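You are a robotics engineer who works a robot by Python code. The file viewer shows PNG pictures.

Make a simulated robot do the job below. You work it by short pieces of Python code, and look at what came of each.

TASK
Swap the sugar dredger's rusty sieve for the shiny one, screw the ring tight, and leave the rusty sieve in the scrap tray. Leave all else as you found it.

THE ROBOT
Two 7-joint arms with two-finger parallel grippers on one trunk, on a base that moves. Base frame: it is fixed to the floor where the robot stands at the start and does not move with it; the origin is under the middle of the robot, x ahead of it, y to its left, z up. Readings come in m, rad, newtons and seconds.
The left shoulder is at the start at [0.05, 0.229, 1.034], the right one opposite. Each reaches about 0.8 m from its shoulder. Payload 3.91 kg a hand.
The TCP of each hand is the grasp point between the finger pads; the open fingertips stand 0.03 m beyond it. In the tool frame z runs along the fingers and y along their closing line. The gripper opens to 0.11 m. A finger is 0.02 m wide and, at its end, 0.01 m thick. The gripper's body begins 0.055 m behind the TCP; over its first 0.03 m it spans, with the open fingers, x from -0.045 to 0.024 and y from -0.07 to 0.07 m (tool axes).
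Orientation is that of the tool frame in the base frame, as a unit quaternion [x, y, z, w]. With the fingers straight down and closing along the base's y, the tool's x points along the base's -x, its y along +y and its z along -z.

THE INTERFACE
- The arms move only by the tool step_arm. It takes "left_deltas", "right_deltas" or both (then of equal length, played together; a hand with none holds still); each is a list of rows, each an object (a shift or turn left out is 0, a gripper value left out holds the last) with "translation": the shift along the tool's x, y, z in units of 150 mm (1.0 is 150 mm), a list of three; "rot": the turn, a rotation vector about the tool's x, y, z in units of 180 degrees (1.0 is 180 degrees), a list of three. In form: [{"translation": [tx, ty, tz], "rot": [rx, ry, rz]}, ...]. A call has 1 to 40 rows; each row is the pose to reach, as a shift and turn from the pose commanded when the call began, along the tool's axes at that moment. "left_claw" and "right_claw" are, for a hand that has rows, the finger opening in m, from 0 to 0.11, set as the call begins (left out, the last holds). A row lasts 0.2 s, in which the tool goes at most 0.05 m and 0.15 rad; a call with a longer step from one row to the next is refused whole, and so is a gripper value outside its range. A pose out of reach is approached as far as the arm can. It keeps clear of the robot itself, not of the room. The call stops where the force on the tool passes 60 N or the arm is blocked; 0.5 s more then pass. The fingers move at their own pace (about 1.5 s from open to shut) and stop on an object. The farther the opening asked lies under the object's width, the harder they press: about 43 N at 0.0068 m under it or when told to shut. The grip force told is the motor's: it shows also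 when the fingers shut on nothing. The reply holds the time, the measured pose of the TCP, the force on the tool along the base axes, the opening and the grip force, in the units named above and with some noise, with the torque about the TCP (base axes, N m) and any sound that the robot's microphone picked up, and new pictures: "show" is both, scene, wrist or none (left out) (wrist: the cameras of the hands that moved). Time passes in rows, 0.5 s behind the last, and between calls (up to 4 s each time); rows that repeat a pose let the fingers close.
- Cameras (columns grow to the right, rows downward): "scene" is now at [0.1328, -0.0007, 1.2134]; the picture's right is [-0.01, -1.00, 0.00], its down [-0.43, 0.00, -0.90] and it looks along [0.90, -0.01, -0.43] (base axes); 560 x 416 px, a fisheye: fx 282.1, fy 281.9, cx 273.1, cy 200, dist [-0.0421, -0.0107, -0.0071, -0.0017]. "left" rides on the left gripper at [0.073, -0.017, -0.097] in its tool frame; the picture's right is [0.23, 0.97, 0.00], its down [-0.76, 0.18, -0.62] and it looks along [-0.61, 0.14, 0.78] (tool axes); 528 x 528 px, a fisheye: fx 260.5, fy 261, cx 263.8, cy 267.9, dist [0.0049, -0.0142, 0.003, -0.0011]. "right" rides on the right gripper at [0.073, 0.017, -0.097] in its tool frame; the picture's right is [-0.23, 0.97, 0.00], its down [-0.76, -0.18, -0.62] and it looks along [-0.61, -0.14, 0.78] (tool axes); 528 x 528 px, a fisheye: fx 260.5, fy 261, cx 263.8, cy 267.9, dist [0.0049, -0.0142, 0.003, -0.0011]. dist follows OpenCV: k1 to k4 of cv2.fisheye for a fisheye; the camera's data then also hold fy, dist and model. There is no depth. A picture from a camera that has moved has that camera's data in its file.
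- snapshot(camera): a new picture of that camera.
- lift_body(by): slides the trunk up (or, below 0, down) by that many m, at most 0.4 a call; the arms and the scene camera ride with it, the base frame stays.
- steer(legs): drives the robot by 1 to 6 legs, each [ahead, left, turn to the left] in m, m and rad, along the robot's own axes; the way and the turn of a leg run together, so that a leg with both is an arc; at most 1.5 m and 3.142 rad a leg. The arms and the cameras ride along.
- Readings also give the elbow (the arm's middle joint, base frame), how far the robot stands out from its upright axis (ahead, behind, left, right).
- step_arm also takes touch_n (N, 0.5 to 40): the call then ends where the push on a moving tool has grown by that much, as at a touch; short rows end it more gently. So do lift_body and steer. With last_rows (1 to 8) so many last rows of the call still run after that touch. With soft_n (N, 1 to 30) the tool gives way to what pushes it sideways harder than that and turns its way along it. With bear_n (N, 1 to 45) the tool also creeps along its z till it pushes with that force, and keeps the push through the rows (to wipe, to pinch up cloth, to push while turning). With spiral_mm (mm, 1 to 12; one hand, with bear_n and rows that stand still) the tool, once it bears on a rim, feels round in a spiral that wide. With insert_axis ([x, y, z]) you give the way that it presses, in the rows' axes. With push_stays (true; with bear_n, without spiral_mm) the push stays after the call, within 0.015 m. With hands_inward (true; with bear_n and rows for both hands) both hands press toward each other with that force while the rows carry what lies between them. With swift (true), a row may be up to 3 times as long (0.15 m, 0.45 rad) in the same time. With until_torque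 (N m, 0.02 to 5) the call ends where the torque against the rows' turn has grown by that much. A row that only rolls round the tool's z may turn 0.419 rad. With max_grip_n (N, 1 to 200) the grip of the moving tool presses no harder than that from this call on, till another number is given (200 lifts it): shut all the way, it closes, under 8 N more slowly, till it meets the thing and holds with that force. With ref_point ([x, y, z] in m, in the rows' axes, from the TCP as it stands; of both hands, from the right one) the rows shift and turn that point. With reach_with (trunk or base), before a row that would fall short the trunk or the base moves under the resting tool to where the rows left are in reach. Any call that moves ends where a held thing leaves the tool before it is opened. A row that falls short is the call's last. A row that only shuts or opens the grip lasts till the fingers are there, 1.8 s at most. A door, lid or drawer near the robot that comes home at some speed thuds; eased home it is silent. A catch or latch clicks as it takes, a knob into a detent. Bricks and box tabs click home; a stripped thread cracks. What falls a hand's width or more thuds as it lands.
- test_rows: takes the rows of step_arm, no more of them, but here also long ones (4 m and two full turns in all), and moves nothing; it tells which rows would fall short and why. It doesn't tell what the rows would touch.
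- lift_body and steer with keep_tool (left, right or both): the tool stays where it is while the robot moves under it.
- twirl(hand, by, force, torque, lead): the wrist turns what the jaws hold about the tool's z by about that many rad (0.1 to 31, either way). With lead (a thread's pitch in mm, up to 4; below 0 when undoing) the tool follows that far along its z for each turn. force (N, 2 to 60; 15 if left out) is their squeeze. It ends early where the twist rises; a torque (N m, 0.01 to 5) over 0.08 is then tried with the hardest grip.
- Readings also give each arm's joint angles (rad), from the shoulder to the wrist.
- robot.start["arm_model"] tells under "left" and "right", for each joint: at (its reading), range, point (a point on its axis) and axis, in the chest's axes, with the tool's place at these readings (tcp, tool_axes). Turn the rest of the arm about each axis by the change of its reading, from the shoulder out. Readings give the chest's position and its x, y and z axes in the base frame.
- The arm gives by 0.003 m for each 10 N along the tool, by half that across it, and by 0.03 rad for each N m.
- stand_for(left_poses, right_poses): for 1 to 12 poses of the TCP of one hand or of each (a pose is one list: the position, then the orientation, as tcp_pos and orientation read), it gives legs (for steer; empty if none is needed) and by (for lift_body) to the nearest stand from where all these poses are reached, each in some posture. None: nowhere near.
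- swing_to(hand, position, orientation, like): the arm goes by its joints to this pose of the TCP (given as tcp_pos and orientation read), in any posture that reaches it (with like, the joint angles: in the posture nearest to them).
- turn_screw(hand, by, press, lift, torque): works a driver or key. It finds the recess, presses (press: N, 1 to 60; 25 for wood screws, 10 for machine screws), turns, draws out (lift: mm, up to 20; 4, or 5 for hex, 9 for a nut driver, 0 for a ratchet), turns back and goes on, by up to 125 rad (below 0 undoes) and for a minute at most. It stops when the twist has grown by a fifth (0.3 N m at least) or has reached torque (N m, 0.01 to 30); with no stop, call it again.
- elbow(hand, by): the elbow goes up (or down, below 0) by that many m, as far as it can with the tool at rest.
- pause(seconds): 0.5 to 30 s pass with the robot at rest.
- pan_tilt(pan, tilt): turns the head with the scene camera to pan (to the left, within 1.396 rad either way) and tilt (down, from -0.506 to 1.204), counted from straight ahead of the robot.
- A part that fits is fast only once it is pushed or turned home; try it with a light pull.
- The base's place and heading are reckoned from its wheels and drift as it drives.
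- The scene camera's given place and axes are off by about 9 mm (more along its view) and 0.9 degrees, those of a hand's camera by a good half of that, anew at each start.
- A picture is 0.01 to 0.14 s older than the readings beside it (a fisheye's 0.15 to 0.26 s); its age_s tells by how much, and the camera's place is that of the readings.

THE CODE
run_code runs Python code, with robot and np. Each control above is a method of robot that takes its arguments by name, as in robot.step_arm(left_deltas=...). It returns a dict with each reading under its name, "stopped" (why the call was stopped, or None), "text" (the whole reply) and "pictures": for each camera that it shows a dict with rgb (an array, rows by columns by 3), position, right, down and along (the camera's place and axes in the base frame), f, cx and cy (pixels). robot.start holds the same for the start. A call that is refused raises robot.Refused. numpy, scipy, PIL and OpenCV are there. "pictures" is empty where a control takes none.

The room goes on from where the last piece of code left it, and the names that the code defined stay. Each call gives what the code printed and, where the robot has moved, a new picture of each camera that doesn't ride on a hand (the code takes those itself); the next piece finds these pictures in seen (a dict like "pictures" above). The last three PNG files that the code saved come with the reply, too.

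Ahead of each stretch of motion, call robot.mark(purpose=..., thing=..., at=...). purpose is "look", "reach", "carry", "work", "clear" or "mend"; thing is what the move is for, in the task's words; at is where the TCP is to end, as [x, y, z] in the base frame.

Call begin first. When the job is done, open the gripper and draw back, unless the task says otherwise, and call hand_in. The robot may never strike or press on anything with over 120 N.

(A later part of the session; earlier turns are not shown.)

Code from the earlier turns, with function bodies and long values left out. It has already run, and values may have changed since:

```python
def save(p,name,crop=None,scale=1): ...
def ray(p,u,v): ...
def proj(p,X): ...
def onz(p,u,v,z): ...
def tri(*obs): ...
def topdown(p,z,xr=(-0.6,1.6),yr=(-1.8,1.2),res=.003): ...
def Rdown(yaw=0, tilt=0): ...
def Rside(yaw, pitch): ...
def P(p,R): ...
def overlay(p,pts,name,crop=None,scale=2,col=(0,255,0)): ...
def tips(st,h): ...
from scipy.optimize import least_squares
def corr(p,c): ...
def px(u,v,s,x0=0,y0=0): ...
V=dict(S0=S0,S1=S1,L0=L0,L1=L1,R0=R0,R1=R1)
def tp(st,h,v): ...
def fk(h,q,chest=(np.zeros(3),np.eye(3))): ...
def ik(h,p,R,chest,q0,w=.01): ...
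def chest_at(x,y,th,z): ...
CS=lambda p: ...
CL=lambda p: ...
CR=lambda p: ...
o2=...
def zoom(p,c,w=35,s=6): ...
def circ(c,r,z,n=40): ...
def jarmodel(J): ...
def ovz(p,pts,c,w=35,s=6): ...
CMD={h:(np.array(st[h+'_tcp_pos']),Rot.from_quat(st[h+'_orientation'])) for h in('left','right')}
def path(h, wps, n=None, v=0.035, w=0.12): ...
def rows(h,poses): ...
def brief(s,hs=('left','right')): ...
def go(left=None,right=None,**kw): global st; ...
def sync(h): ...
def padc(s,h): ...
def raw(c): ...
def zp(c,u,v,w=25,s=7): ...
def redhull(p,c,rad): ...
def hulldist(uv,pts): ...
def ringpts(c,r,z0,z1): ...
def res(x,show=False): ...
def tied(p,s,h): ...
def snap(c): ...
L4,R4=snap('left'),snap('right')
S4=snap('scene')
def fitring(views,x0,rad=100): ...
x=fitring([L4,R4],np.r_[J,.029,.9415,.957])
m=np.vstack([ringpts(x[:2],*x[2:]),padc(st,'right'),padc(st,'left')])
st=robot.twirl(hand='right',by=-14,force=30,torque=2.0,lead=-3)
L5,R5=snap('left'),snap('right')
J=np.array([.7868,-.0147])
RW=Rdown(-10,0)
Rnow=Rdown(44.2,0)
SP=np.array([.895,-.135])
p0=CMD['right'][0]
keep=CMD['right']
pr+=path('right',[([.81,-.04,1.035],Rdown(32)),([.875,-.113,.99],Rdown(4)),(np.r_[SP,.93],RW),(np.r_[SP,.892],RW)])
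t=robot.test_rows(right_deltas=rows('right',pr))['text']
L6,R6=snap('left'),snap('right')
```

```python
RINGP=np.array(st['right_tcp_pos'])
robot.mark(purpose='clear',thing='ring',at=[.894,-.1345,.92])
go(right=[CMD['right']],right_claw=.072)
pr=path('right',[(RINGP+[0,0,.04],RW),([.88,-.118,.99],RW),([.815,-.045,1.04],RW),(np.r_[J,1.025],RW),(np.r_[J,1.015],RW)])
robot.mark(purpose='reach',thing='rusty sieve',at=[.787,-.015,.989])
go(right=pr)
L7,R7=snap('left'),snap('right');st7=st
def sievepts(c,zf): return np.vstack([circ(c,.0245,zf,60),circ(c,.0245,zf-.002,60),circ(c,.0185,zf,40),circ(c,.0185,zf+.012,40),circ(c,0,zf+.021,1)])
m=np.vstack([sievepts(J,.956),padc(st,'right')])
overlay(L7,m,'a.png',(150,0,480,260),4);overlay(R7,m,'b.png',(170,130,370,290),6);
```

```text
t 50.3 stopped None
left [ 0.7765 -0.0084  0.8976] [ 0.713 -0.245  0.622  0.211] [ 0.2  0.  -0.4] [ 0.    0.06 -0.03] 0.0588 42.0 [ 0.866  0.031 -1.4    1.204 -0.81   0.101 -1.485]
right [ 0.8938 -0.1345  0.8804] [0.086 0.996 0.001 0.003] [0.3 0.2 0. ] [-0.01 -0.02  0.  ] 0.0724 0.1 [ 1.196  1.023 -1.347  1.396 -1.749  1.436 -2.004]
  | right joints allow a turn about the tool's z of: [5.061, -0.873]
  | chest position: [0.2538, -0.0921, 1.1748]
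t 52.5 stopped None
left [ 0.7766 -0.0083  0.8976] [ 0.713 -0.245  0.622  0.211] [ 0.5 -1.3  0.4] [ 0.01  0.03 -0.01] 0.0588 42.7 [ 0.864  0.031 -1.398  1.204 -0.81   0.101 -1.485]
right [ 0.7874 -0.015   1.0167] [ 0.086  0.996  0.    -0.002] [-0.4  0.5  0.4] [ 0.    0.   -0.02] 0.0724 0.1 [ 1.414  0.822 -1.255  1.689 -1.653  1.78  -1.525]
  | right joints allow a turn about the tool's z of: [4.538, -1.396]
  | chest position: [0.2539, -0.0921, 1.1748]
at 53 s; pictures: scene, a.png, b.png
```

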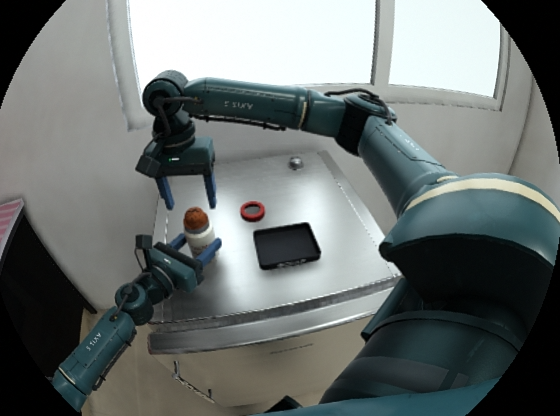

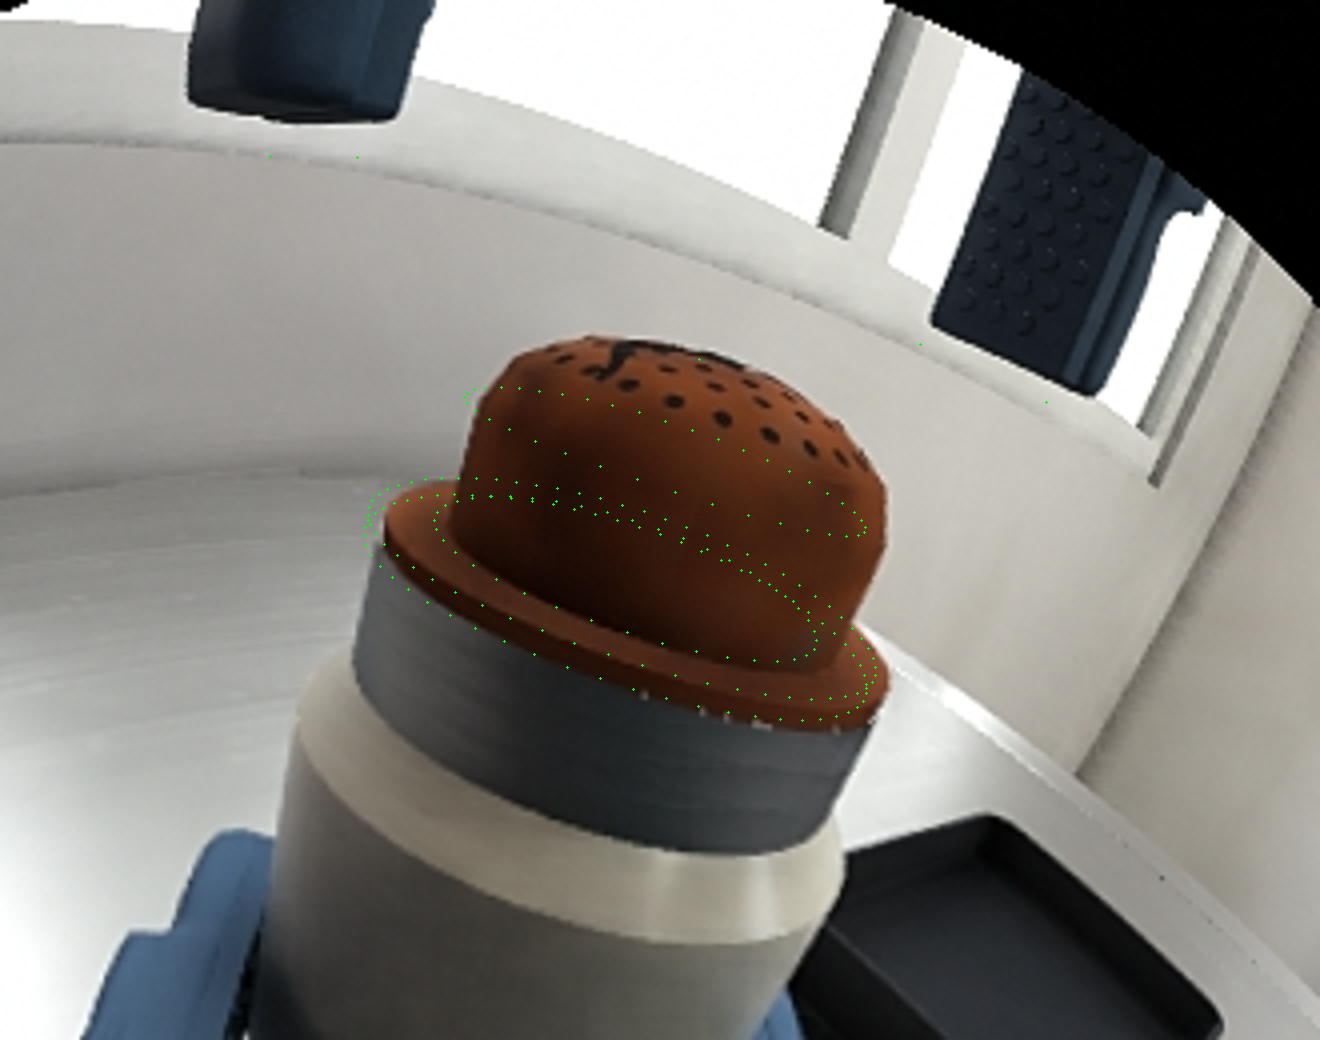

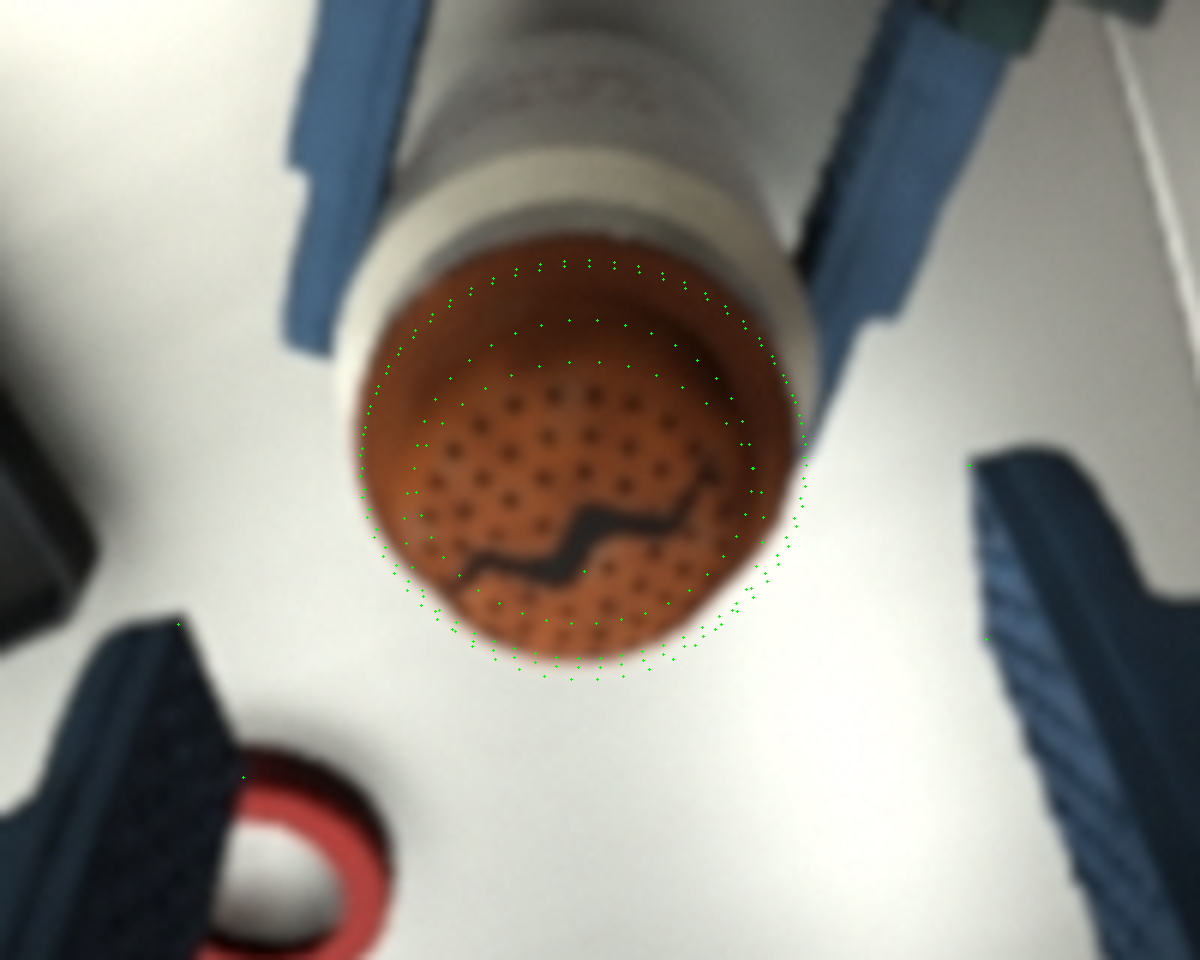

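```python
go(right=path('right',[([.786,-.0148,.989],RW)],n=3),right_claw=.052)
L8,R8=snap('left'),snap('right');st8=st
go(right=[CMD['right']],right_claw=0,max_grip_n=15)
L9,R9=snap('left'),snap('right');st9=st
m=np.vstack([sievepts(J,.956),padc(st,'right')])
overlay(L9,m,'a.png',(150,0,480,260),4);overlay(R9,m,'b.png',(170,150,370,310),6);
```

```text
t 53.5 stopped None
left [ 0.7766 -0.0083  0.8976] [ 0.713 -0.245  0.622  0.211] [ 0.4 -0.5  0.9] [ 0.06  0.02 -0.02] 0.0588 42.2 [ 0.864  0.03  -1.398  1.204 -0.81   0.101 -1.485]
right [ 0.787  -0.0148  0.9893] [ 0.086  0.996  0.    -0.002] [-0.2 -0.7  1.1] [ 0.   -0.01 -0.02] 0.0517 0.0 [ 1.365  0.829 -1.274  1.696 -1.688  1.73  -1.529]
  | right joints allow a turn about the tool's z of: [4.538, -1.396]
  | chest position: [0.2539, -0.0921, 1.1748]
t 55.0 stopped None
left [ 0.7766 -0.0084  0.8976] [ 0.713 -0.245  0.622  0.211] [0.4 0.4 0.4] [0.02 0.05 0.  ] 0.0588 42.3 [ 0.864  0.03  -1.4    1.204 -0.81   0.101 -1.485]
right [ 0.7868 -0.015   0.9921] [ 0.086  0.996  0.    -0.002] [-0.2 -0.8 -0.4] [-0.03 -0.03 -0.01] 0.0375 12.3 [ 1.367  0.829 -1.274  1.696 -1.688  1.731 -1.529]
  | right joints allow a turn about the tool's z of: [4.538, -1.396]
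  | chest position: [0.2538, -0.0921, 1.1748]
at 55 s; pictures: scene, a.png, b.png
```

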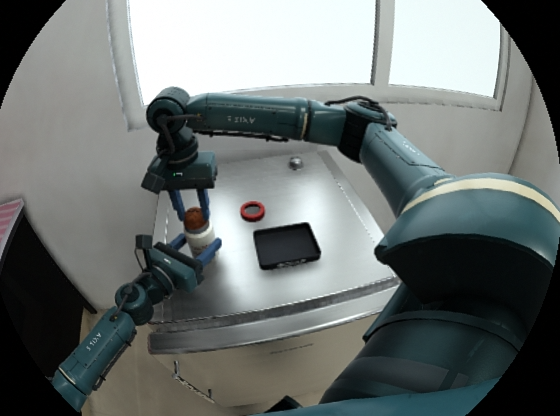

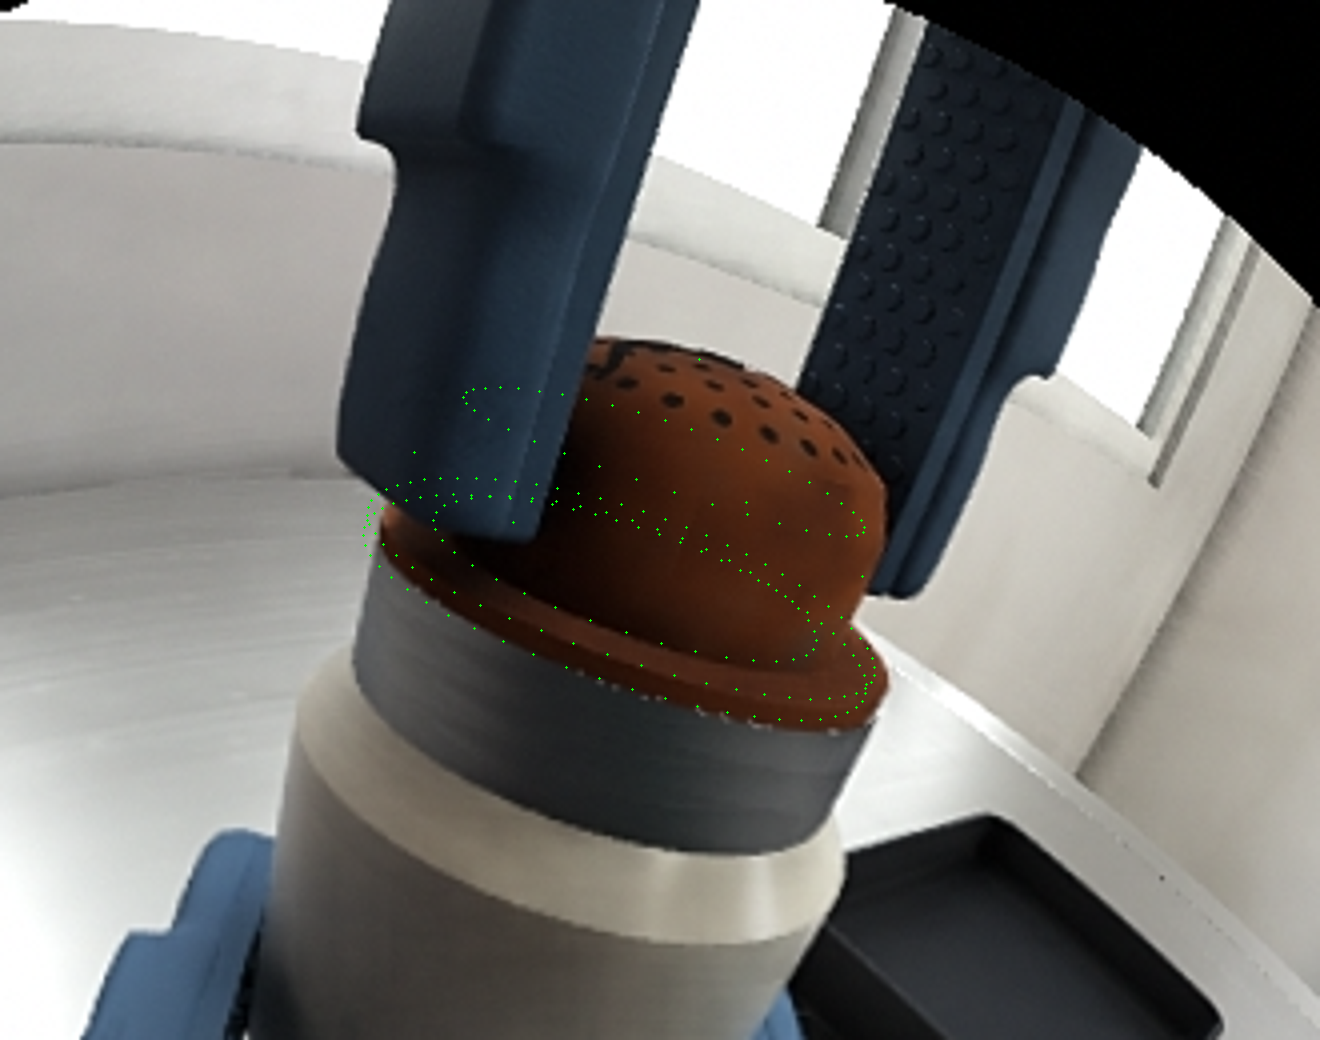

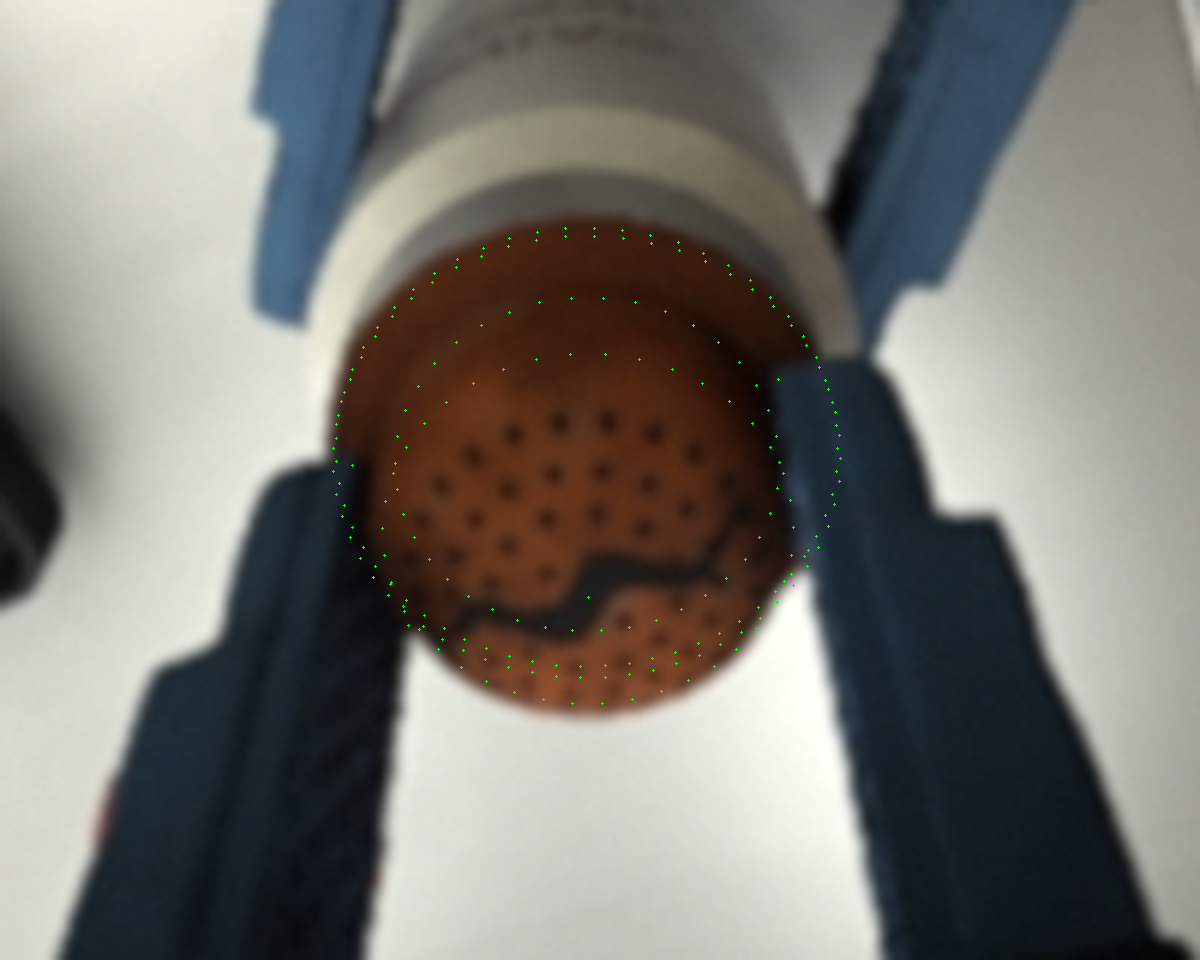

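```python
tc=np.array([tri((CS(V['S2']),*px(*a,2)),(CL(V['L2']),*px(*b,2)),(CR(V['R2']),*px(*c,2)))[0] for n,(a,b,c) in o2.items() if n.startswith('tray')]);print(tc)
TC=tc.mean(0)[:2];print(TC)
robot.mark(purpose='carry',thing='rusty sieve',at=[float(TC[0]),float(TC[1]),.893])
p0=CMD['right'][0]
go(right=path('right',[(p0+[0,0,.03],RW)],n=4))
L10,R10=snap('left'),snap('right');st10=st
save(L10,'a.png',(150,0,480,260),4)
assert not st['stopped'] and st['right_gripper_width']>.03 and abs(st['right_contact_force'][2])<4
pr=path('right',[([.783,-.055,1.028],RW),([TC[0]+.004,-.15,.99],RW),(np.r_[TC,.94],RW),(np.r_[TC,.912],RW)])
go(right=pr)
L11,R11=snap('left'),snap('right')
save(L11,'b.png',scale=2);save(R11,'c.png',scale=1.5)
```

```text
[[ 0.8124 -0.1261  0.8671]
 [ 0.8095 -0.25    0.8723]
 [ 0.7165 -0.1262  0.8638]
 [ 0.7218 -0.2532  0.8596]]
[ 0.7651 -0.1889]
t 56.1 stopped None
left [ 0.7766 -0.0084  0.8976] [ 0.714 -0.244  0.621  0.21 ] [0.4 0.6 0. ] [-0.02  0.1  -0.03] 0.0588 42.7 [ 0.864  0.03  -1.398  1.204 -0.81   0.101 -1.485]
right [ 0.7877 -0.0145  1.0208] [ 0.086  0.996  0.    -0.002] [0.4 0.5 0.2] [ 0.   -0.02  0.04] 0.0375 12.6 [ 1.417  0.824 -1.248  1.693 -1.648  1.791 -1.522]
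  | right joints allow a turn about the tool's z of: [4.538, -1.396]
  | chest position: [0.2538, -0.0921, 1.1748]
t 58.2 stopped None
left [ 0.7765 -0.0084  0.8976] [ 0.714 -0.245  0.621  0.211] [-0.4  0.   0.7] [ 0.01 -0.01  0.02] 0.0588 42.6 [ 0.857  0.028 -1.391  1.199 -0.813  0.106 -1.492]
right [ 0.7655 -0.189   0.9118] [ 0.086  0.996  0.    -0.002] [-0.2  0.5  0. ] [-0.02 -0.02 -0.01] 0.0375 12.3 [ 1.112  1.4   -1.318  2.04  -1.726  1.428 -1.724]
  | right joints allow a turn about the tool's z of: [4.712, -1.222]
  | chest position: [0.2553, -0.0925, 1.1758]
at 58 s; pictures: scene, a.png, b.png, c.png
```

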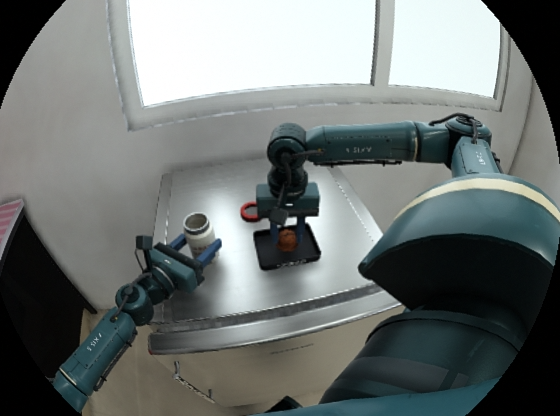

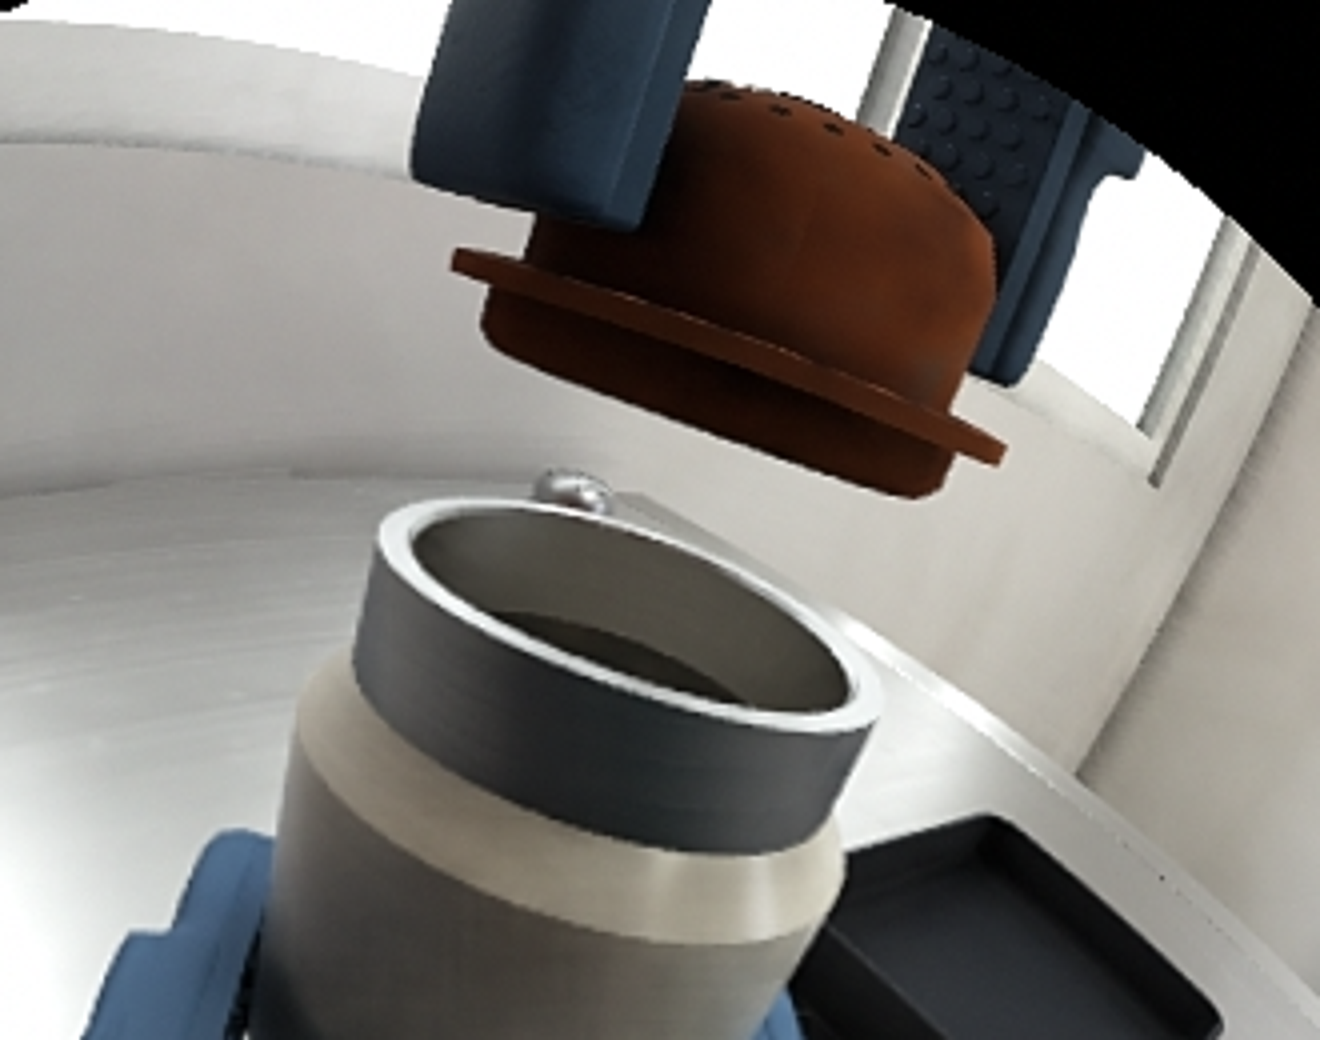

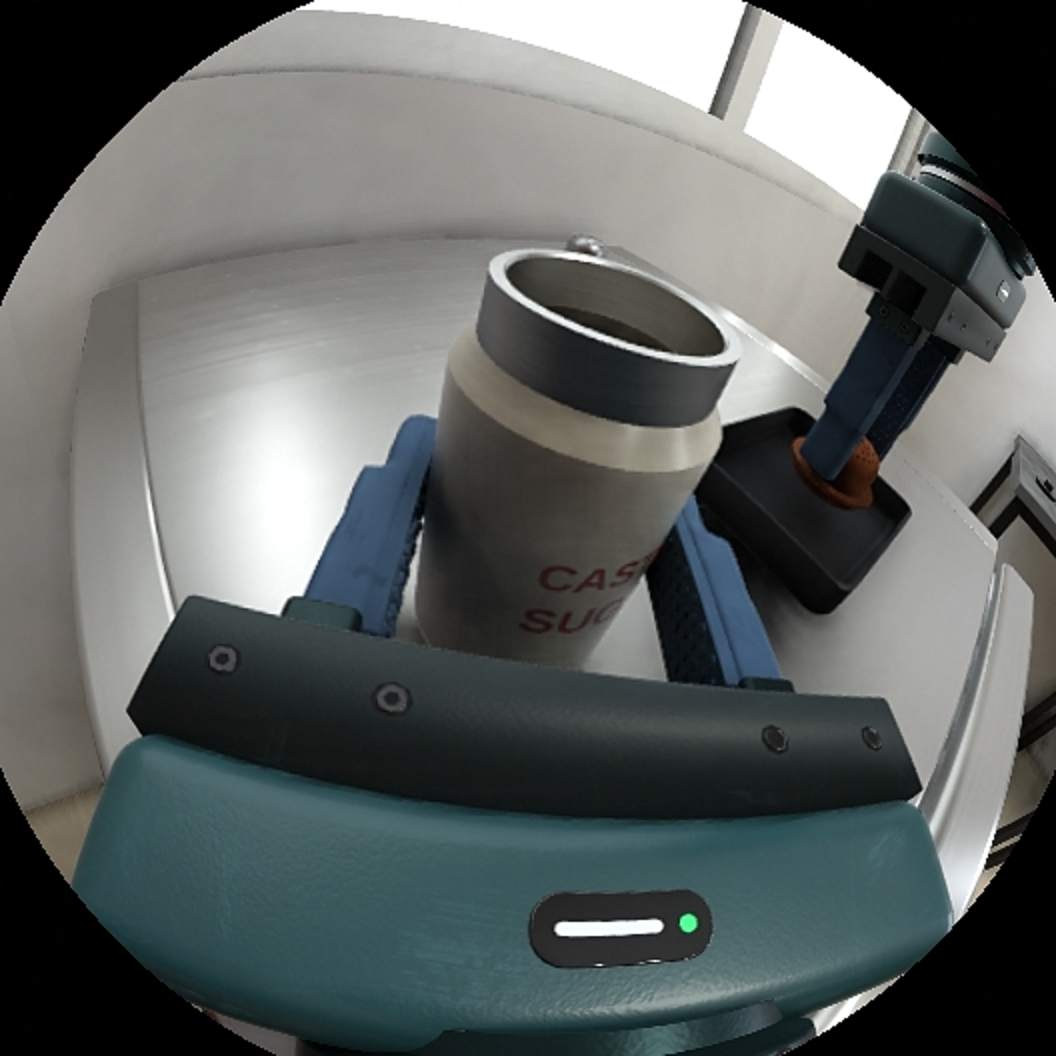

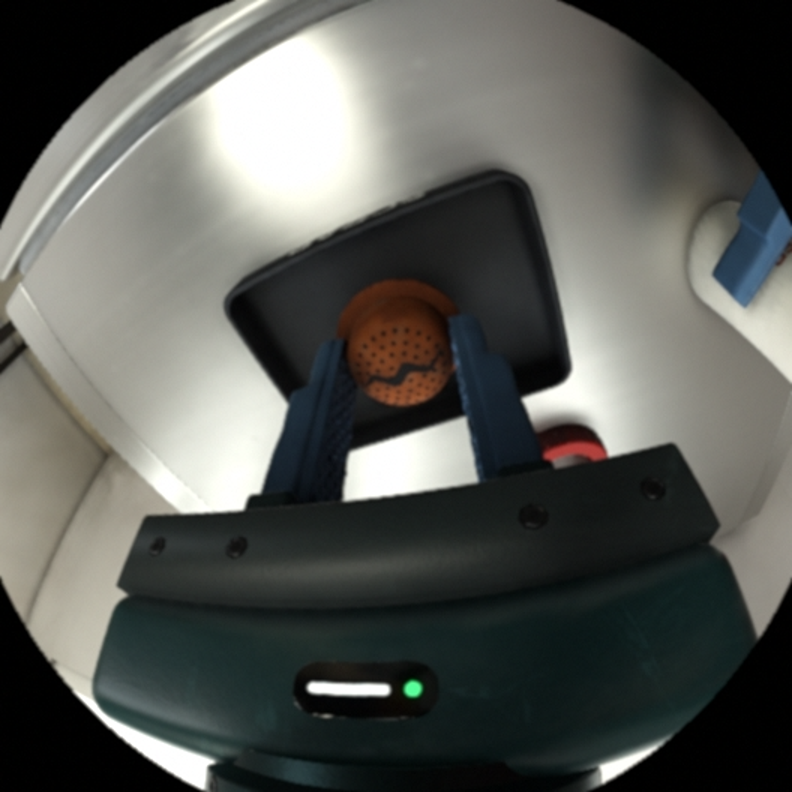

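```python
go(right=path('right',[(np.r_[TC,.886],RW)],n=8),touch_n=3)
assert st['stopped']
robot.mark(purpose='clear',thing='rusty sieve',at=[float(TC[0]),float(TC[1]),.94])
go(right=[CMD['right']],right_claw=.06)
SV,e=tri((CS(V['S2']),*px(592,326,2)),(CL(V['L2']),*px(23,381,2)),(CR(V['R2']),*px(226,512,2)),(R5,*px(54,527,2)));print(SV,e)
def grasp(c,R,z=.8625,fwd=.002):
    d=R.apply([0,0,1]);hd=np.r_[d[:2],0];hd/=max(np.linalg.norm(hd),1e-6)
    return np.r_[c[:2],z]+hd*fwd-d*.0305
p0=CMD['right'][0]
for t in (12,16,20,24,28):
    Rg=Rdown(-8,t);g=grasp(SV,Rg)
    pr=path('right',[(p0+[0,0,.04],RW),([.85,-.225,.96],Rdown(-9,t*.4)),(g-Rg.apply([0,0,.05]),Rg),(g,Rg)])
    print(t,robot.test_rows(right_deltas=rows('right',pr))['text'])
```

```text
t 60.1 stopped stopped in row 7 (right hand): the force on the tool changed by as much as was asked; the commanded pose now lies on the row's line, as far along as the tool got
left [ 0.7765 -0.0084  0.8976] [ 0.714 -0.245  0.621  0.211] [0.1 0.1 0. ] [ 0.01  0.04 -0.06] 0.0588 42.6 [ 0.857  0.028 -1.391  1.199 -0.813  0.106 -1.492]
right [ 0.765  -0.1905  0.8974] [ 0.086  0.996  0.    -0.002] [ 1.3 -0.9  1.1] [-0.03  0.01 -0.07] 0.0375 11.9 [ 1.079  1.388 -1.335  2.026 -1.758  1.389 -1.721]
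  | right joints allow a turn about the tool's z of: [4.712, -1.222]
  | chest position: [0.2553, -0.0924, 1.1757]
  | stopped in row 7 (right hand): the force on the tool changed by as much as was asked; the commanded pose now lies on the row's line, as far along as the tool got
t 60.8 stopped None
left [ 0.7765 -0.0084  0.8976] [ 0.714 -0.244  0.621  0.21 ] [ 0.   0.2 -0.2] [-0.01  0.03 -0.03] 0.0588 42.9 [ 0.857  0.028 -1.391  1.199 -0.813  0.106 -1.492]
right [ 0.765  -0.1905  0.8974] [ 0.086  0.996  0.    -0.002] [-0.4  0.9 -1.2] [-0.01  0.    0.  ] 0.0605 0.0 [ 1.079  1.388 -1.335  2.026 -1.758  1.389 -1.721]
  | right joints allow a turn about the tool's z of: [4.712, -1.222]
  | chest position: [0.2553, -0.0924, 1.1758]
[ 1.0714 -0.2919  0.8555] [np.float64(0.0019148314410587584), np.float64(0.0027013649411022004), np.float64(0.0006053617177110585), np.float64(0.0026579333733590645)]
12 every row is in reach
16 every row is in reach
20 every row is in reach
24 every row is in reach
28 every row is in reach
at 61 s; pictures: scene
```

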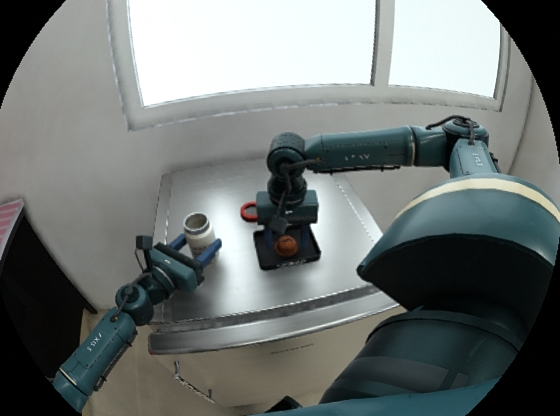

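```python
SV=np.array([1.066,-.290]);RG=Rdown(-8,20);g=grasp(SV,RG)
pr=path('right',[(p0+[0,0,.04],RW),([.85,-.225,.965],Rdown(-9,8)),(g-RG.apply([0,0,.06])-[.03,-.005,0],Rdown(-8,19)),(g-RG.apply([0,0,.04]),RG)])
robot.mark(purpose='reach',thing='shiny sieve',at=[float(a) for a in g])
go(right=pr)
```

```text
t 63.5 stopped None
left [ 0.7766 -0.0083  0.8976] [ 0.714 -0.244  0.621  0.21 ] [-0.2 -0.5  0. ] [-0.02  0.04 -0.01] 0.0588 42.5 [ 0.857  0.028 -1.391  1.199 -0.813  0.106 -1.492]
right [ 1.0443 -0.285   0.9292] [ 0.069  0.983 -0.011  0.171] [-0.1  0.3  0.3] [ 0.   -0.02  0.01] 0.0605 0.0 [ 1.204  1.094 -1.192  0.963 -1.932  1.234 -2.519]
  | right joints allow a turn about the tool's z of: [5.585, -0.524]
  | chest position: [0.2554, -0.0924, 1.1758]
at 63 s; pictures: scene
```

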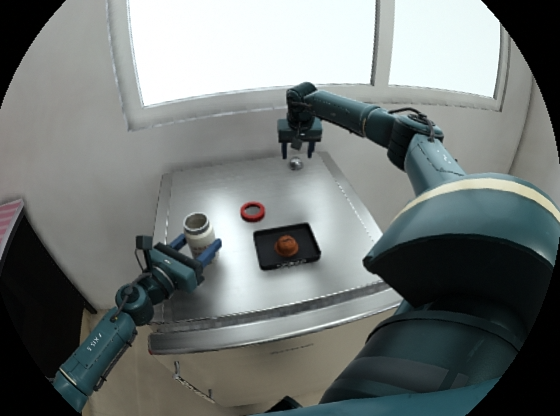

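```python
r=robot.snapshot(camera='right');print([k for k in r if k!='pictures'])
R12=snap('right');S12=snap('scene');st12=st;print(r['pictures']['right']['position']-R12['raw']['position'],CMD['right'][0])
m=np.vstack([sievepts(SV,.857),padc(st,'right')])
overlay(R12,m,'b.png',(170,130,370,290),6);overlay(S12,m,'a.png',(240,110,350,200),8);
```

```text
['stopped', 'text', 'taken']
[ 0.0002 -0.0012 -0.0009] [ 1.0441 -0.2869  0.9287]
at 63 s; pictures: b.png, a.png
```

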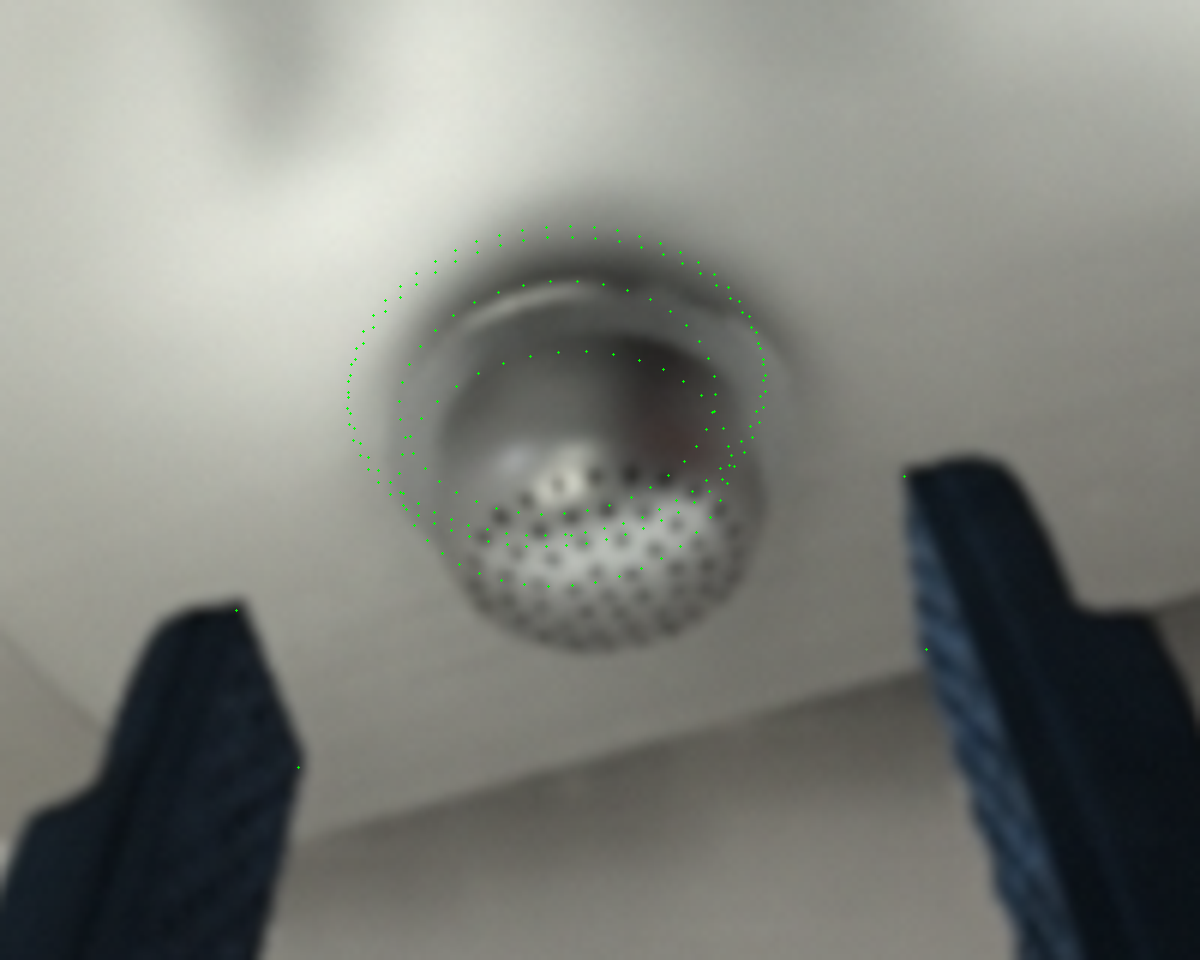

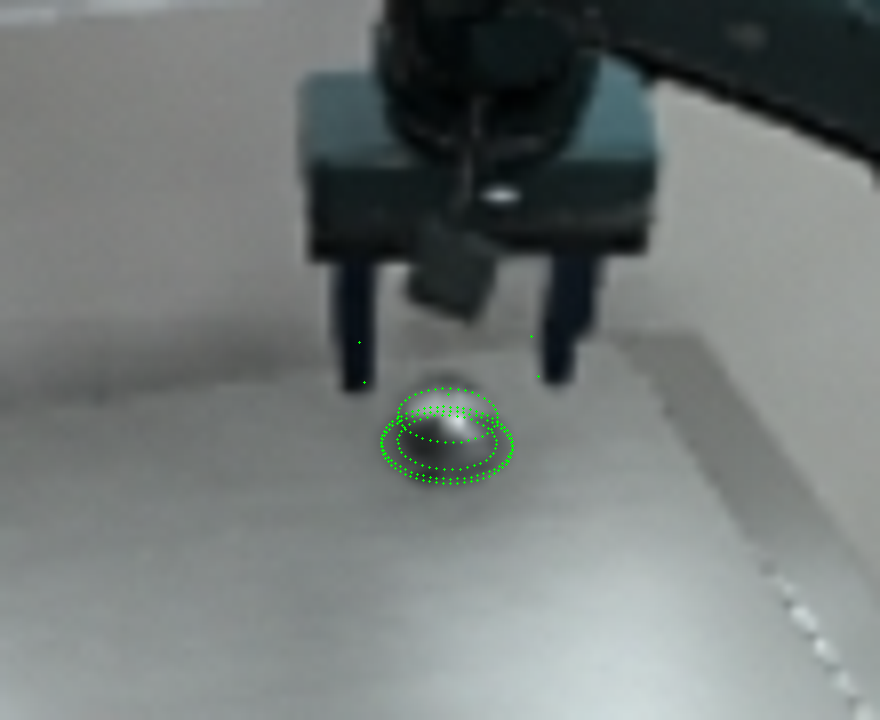

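```python
# neck rim and sieve profile from the left camera
rimO=np.array([px(u,v,4,150,0) for u,v in[(377,535),(400,507),(450,498),(530,503),(640,528),(740,566),(820,614),(870,665),(882,700),(850,729),(780,730),(680,708),(560,662),(470,617),(405,574)]])
rimI=np.array([px(u,v,4,150,0) for u,v in[(412,542),(440,519),(500,513),(600,528),(700,562),(790,613),(845,672),(835,707),(780,709),(680,687),(560,642),(470,596)]])
def fitc(p,pts,x0,z):
    s=least_squares(lambda x:hulldist(proj(p,circ(x[:2],x[2],z,120)),pts),x0,x_scale=.001);return s.x,s.fun.std()
print(fitc(L10,rimO,np.r_[J,.0245],.954),fitc(L10,rimI,np.r_[J,.022],.954))
NL=fitc(L10,rimO,np.r_[J,.0245],.954)[0][:2]
def rz(p,uv,c):
    o,d=ray(p,*uv);t=((c-o[:2])@d[:2])/(d[:2]@d[:2]);X=o+t*d;return np.cross(np.r_[d[:2]/np.linalg.norm(d[:2]),0],np.r_[X[:2]-c,0])[2],X[2]
for uv in[(456,248),(450,270),(1007,447),(1000,467),(488,285),(480,328),(495,348),(955,455),(942,488),(915,499),(525,260),(950,410),(994,290),(993,238),(955,185),(880,128),(790,92)]:
    print(uv,np.round(rz(L10,px(*uv,4,150,0),NL),4))
PROF=[(.0245,-.002),(.0245,0),(.019,.012),(.0175,.0165),(.013,.0195),(.007,.021),(0.0001,.0215)]
def sv(c,zf): return np.vstack([circ(c,r,zf+z,50) for r,z in PROF])
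pts=np.array([px(u,v,6,170,130) for u,v in[(570,279),(480,307),(420,360),(680,290),(760,335),(800,400),(763,520),(740,590),(680,635),(595,654),(520,637),(468,590)]])
for zf in(.855,.857,.859):
    s=least_squares(lambda x:hulldist(proj(R12,sv(x,zf)),pts),SV,x_scale=.001,loss='soft_l1');print(zf,s.x,s.fun.round(1))
s=least_squares(lambda x:hulldist(proj(R12,sv(x,.857)),pts),SV,x_scale=.001,loss='soft_l1');SV2=s.x
overlay(R12,sv(SV2,.857),'b.png',(170,130,370,290),6);
```

```text
(array([ 0.7857, -0.0159,  0.0247]), np.float64(0.6100869017600142)) (array([ 0.7851, -0.0152,  0.0209]), np.float64(0.9188852736104753))
(456, 248) [0.0239 0.9812]
(450, 270) [0.0239 0.9791]
(1007, 447) [-0.025   0.9808]
(1000, 467) [-0.0251  0.9789]
(488, 285) [0.0206 0.9785]
(480, 328) [0.0203 0.9745]
(495, 348) [0.0186 0.9729]
(955, 455) [-0.0213  0.978 ]
(942, 488) [-0.0214  0.9748]
(915, 499) [-0.0197  0.9727]
(525, 260) [0.0182 0.9814]
(950, 410) [-0.0195  0.9815]
(994, 290) [-0.0192  0.9932]
(993, 238) [-0.0176  0.9977]
(955, 185) [-0.0133  1.0011]
(880, 128) [-0.0061  1.0037]
(790, 92) [0.0017 1.004 ]
0.855 [ 1.0764 -0.2887] [ 0.7  1.   0.6  0.1  0.3  1.4 -0.6  1.   1.6  1.9  1.3  0.2]
0.857 [ 1.0747 -0.2883] [ 0.5  0.8  0.3 -0.1  0.1  1.  -1.1  0.4  0.9  1.3  0.6 -0.3]
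0.859 [ 1.073  -0.2879] [ 0.2  0.4 -0.2 -0.4 -0.2  0.6 -1.5 -0.2  0.3  0.7 -0.1 -1. ]
at 63 s; pictures: b.png
```

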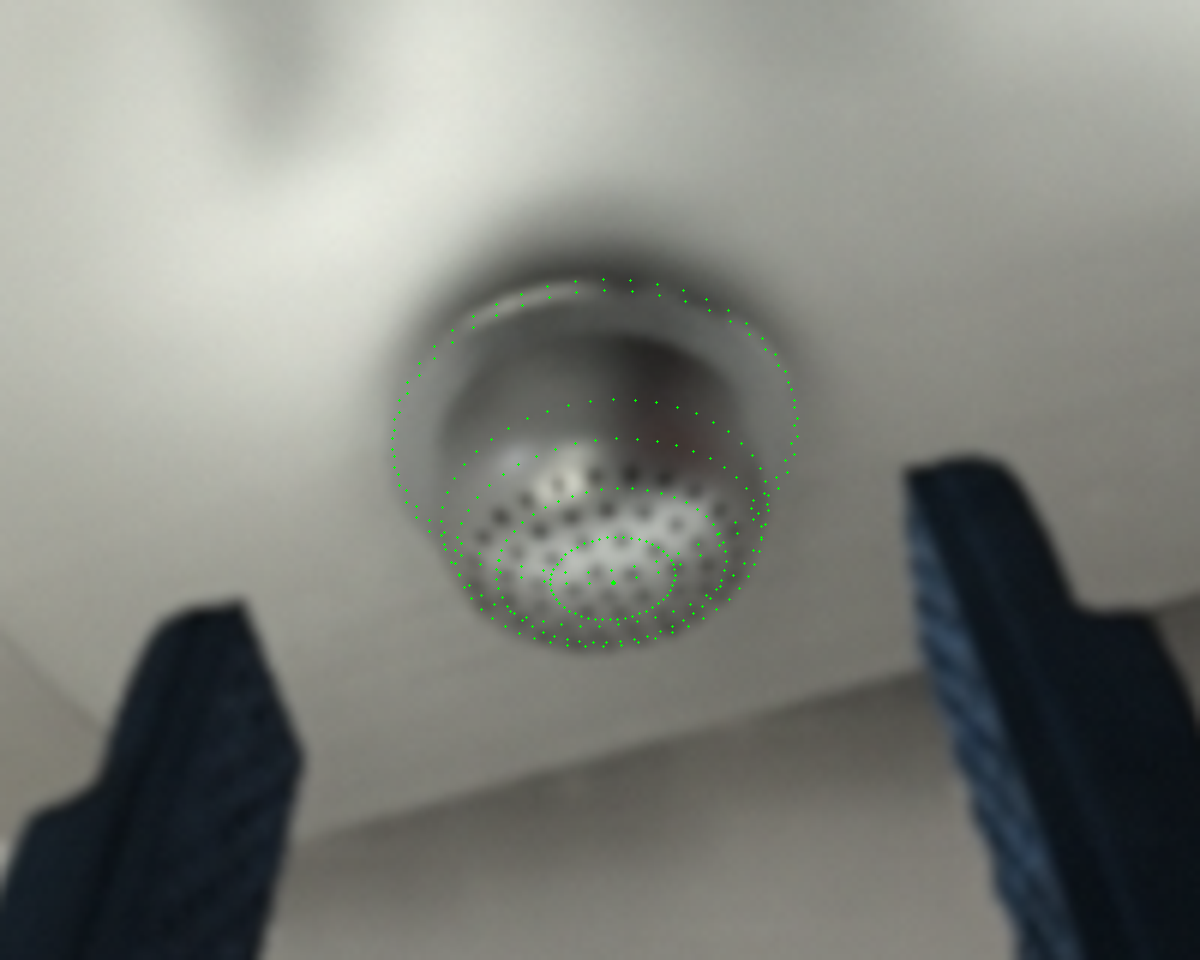

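```python
PROF=[(.0245,-.002),(.0245,0),(.019,.012),(.0175,.0165),(.013,.020),(.006,.0225),(0.0001,.023)]
SV=np.array([1.0738,-.2884]);g=grasp(SV,RG,z=.8638,fwd=.0015)
pr=path('right',[(g-RG.apply([0,0,.02]),RG),(g,RG)],n=5)
t=robot.test_rows(right_deltas=rows('right',pr))['text'];print(t,g);assert 'every row' in t
robot.mark(purpose='reach',thing='shiny sieve',at=[float(a) for a in g])
go(right=pr,right_claw=.054)
R13=snap('right');st13=st
overlay(R13,np.vstack([sv(SV,.858),padc(st,'right')]),'b.png',(170,150,370,310),6);
```

```text
every row is in reach [ 1.065  -0.2872  0.8925]
t 65.0 stopped None
left [ 0.7766 -0.0083  0.8976] [ 0.714 -0.244  0.621  0.21 ] [ 0.8 -0.9  0.2] [-0.01  0.03  0.01] 0.0588 42.3 [ 0.857  0.028 -1.391  1.199 -0.813  0.106 -1.492]
right [ 1.0642 -0.2879  0.8917] [ 0.07   0.983 -0.011  0.171] [ 0.2  0.2 -0.5] [-0.02  0.01 -0.01] 0.054 0.0 [ 1.183  0.97  -1.194  0.721 -1.922  1.138 -2.63 ]
  | right joints allow a turn about the tool's z of: [5.76, -0.349]
  | chest position: [0.2554, -0.0924, 1.1758]
at 65 s; pictures: scene, b.png
```

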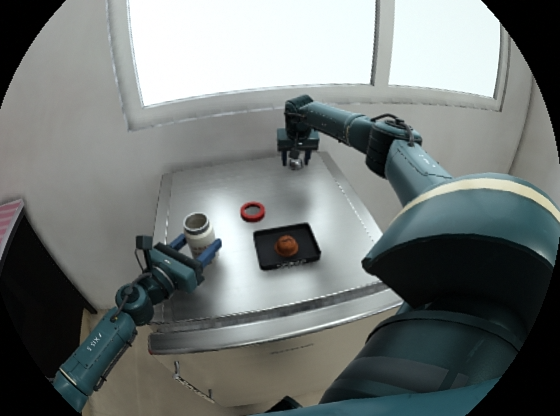

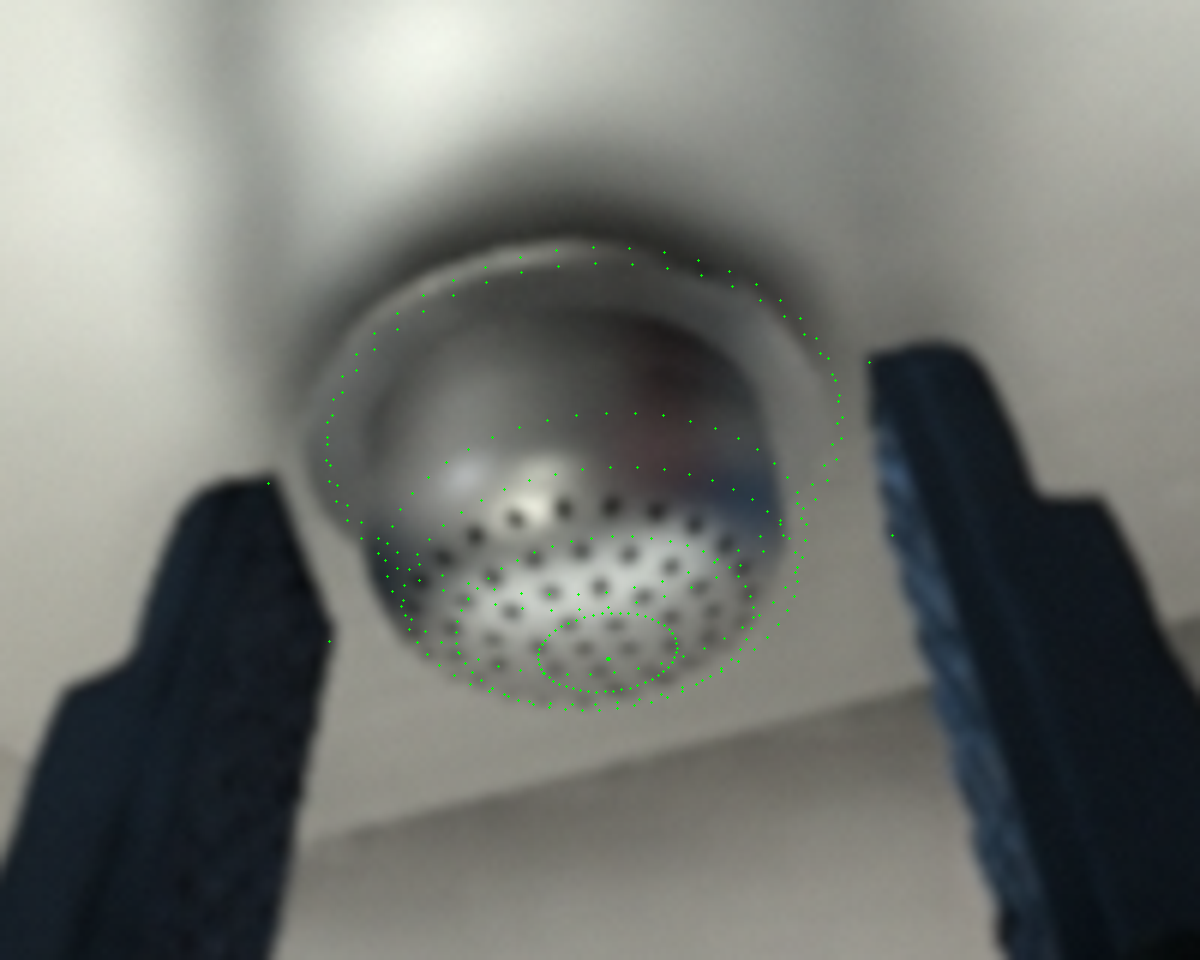

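```python
go(right=[CMD['right']],right_claw=0,max_grip_n=18)
R14=snap('right');st14=st
assert .034<st['right_gripper_width']<.040
OFF=RG.inv().apply(np.r_[SV,.858]-np.array(st['right_tcp_pos']));OFF[1]=0;print(OFF)   # flange top centre in the tool frame
RP=Rdown(25,20);JN=np.array([.7862,-.0152])
def over(zf,c=None,R=None): 
    R=R or RP;return np.r_[JN if c is None else c,zf]-R.apply(OFF)
RP_=RP
def over(zf,c=None,R=None):
    if R is None:R=RP
    return np.r_[JN if c is None else c,zf]-R.apply(OFF)
p0=CMD['right'][0]
pr=path('right',[(p0+[-.002,0,.025],RG),([1.02,-.255,.975],Rdown(-6,20)),([.82,-.06,1.03],Rdown(20,20)),(over(.985),RP),(over(.974),RP)])
t=robot.test_rows(right_deltas=rows('right',pr))['text'];print(t);assert 'every row' in t
robot.mark(purpose='carry',thing='shiny sieve',at=[float(a) for a in over(.956)])
go(right=pr)
```

```text
t 66.3 stopped None
left [ 0.7766 -0.0084  0.8976] [ 0.714 -0.244  0.621  0.21 ] [0.3 1.3 0.4] [0.   0.   0.02] 0.0588 42.4 [ 0.857  0.028 -1.391  1.199 -0.813  0.106 -1.492]
right [ 1.0642 -0.2877  0.8916] [ 0.07   0.983 -0.012  0.172] [ 0.6 -0.5  0.8] [-0.02 -0.03  0.01] 0.0374 16.5 [ 1.183  0.97  -1.194  0.721 -1.922  1.138 -2.63 ]
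  | right joints allow a turn about the tool's z of: [5.76, -0.349]
  | chest position: [0.2553, -0.0924, 1.1758]
[0.0025 0.     0.0349]
every row is in reach
t 69.7 stopped None
left [ 0.7767 -0.0082  0.8976] [ 0.714 -0.245  0.621  0.211] [0.4 0.4 0. ] [0.03 0.04 0.  ] 0.0588 42.4 [ 0.857  0.028 -1.391  1.199 -0.815  0.106 -1.492]
right [ 0.7781 -0.017   1.0072] [-0.214  0.962  0.038  0.166] [-0.2  0.   0. ] [-0.02 -0.02 -0.01] 0.0374 16.5 [ 1.347  0.948 -1.269  2.011 -1.957  1.604 -1.967]
  | right joints allow a turn about the tool's z of: [5.236, -1.047]
  | chest position: [0.2555, -0.0924, 1.1755]
at 70 s; pictures: scene
```

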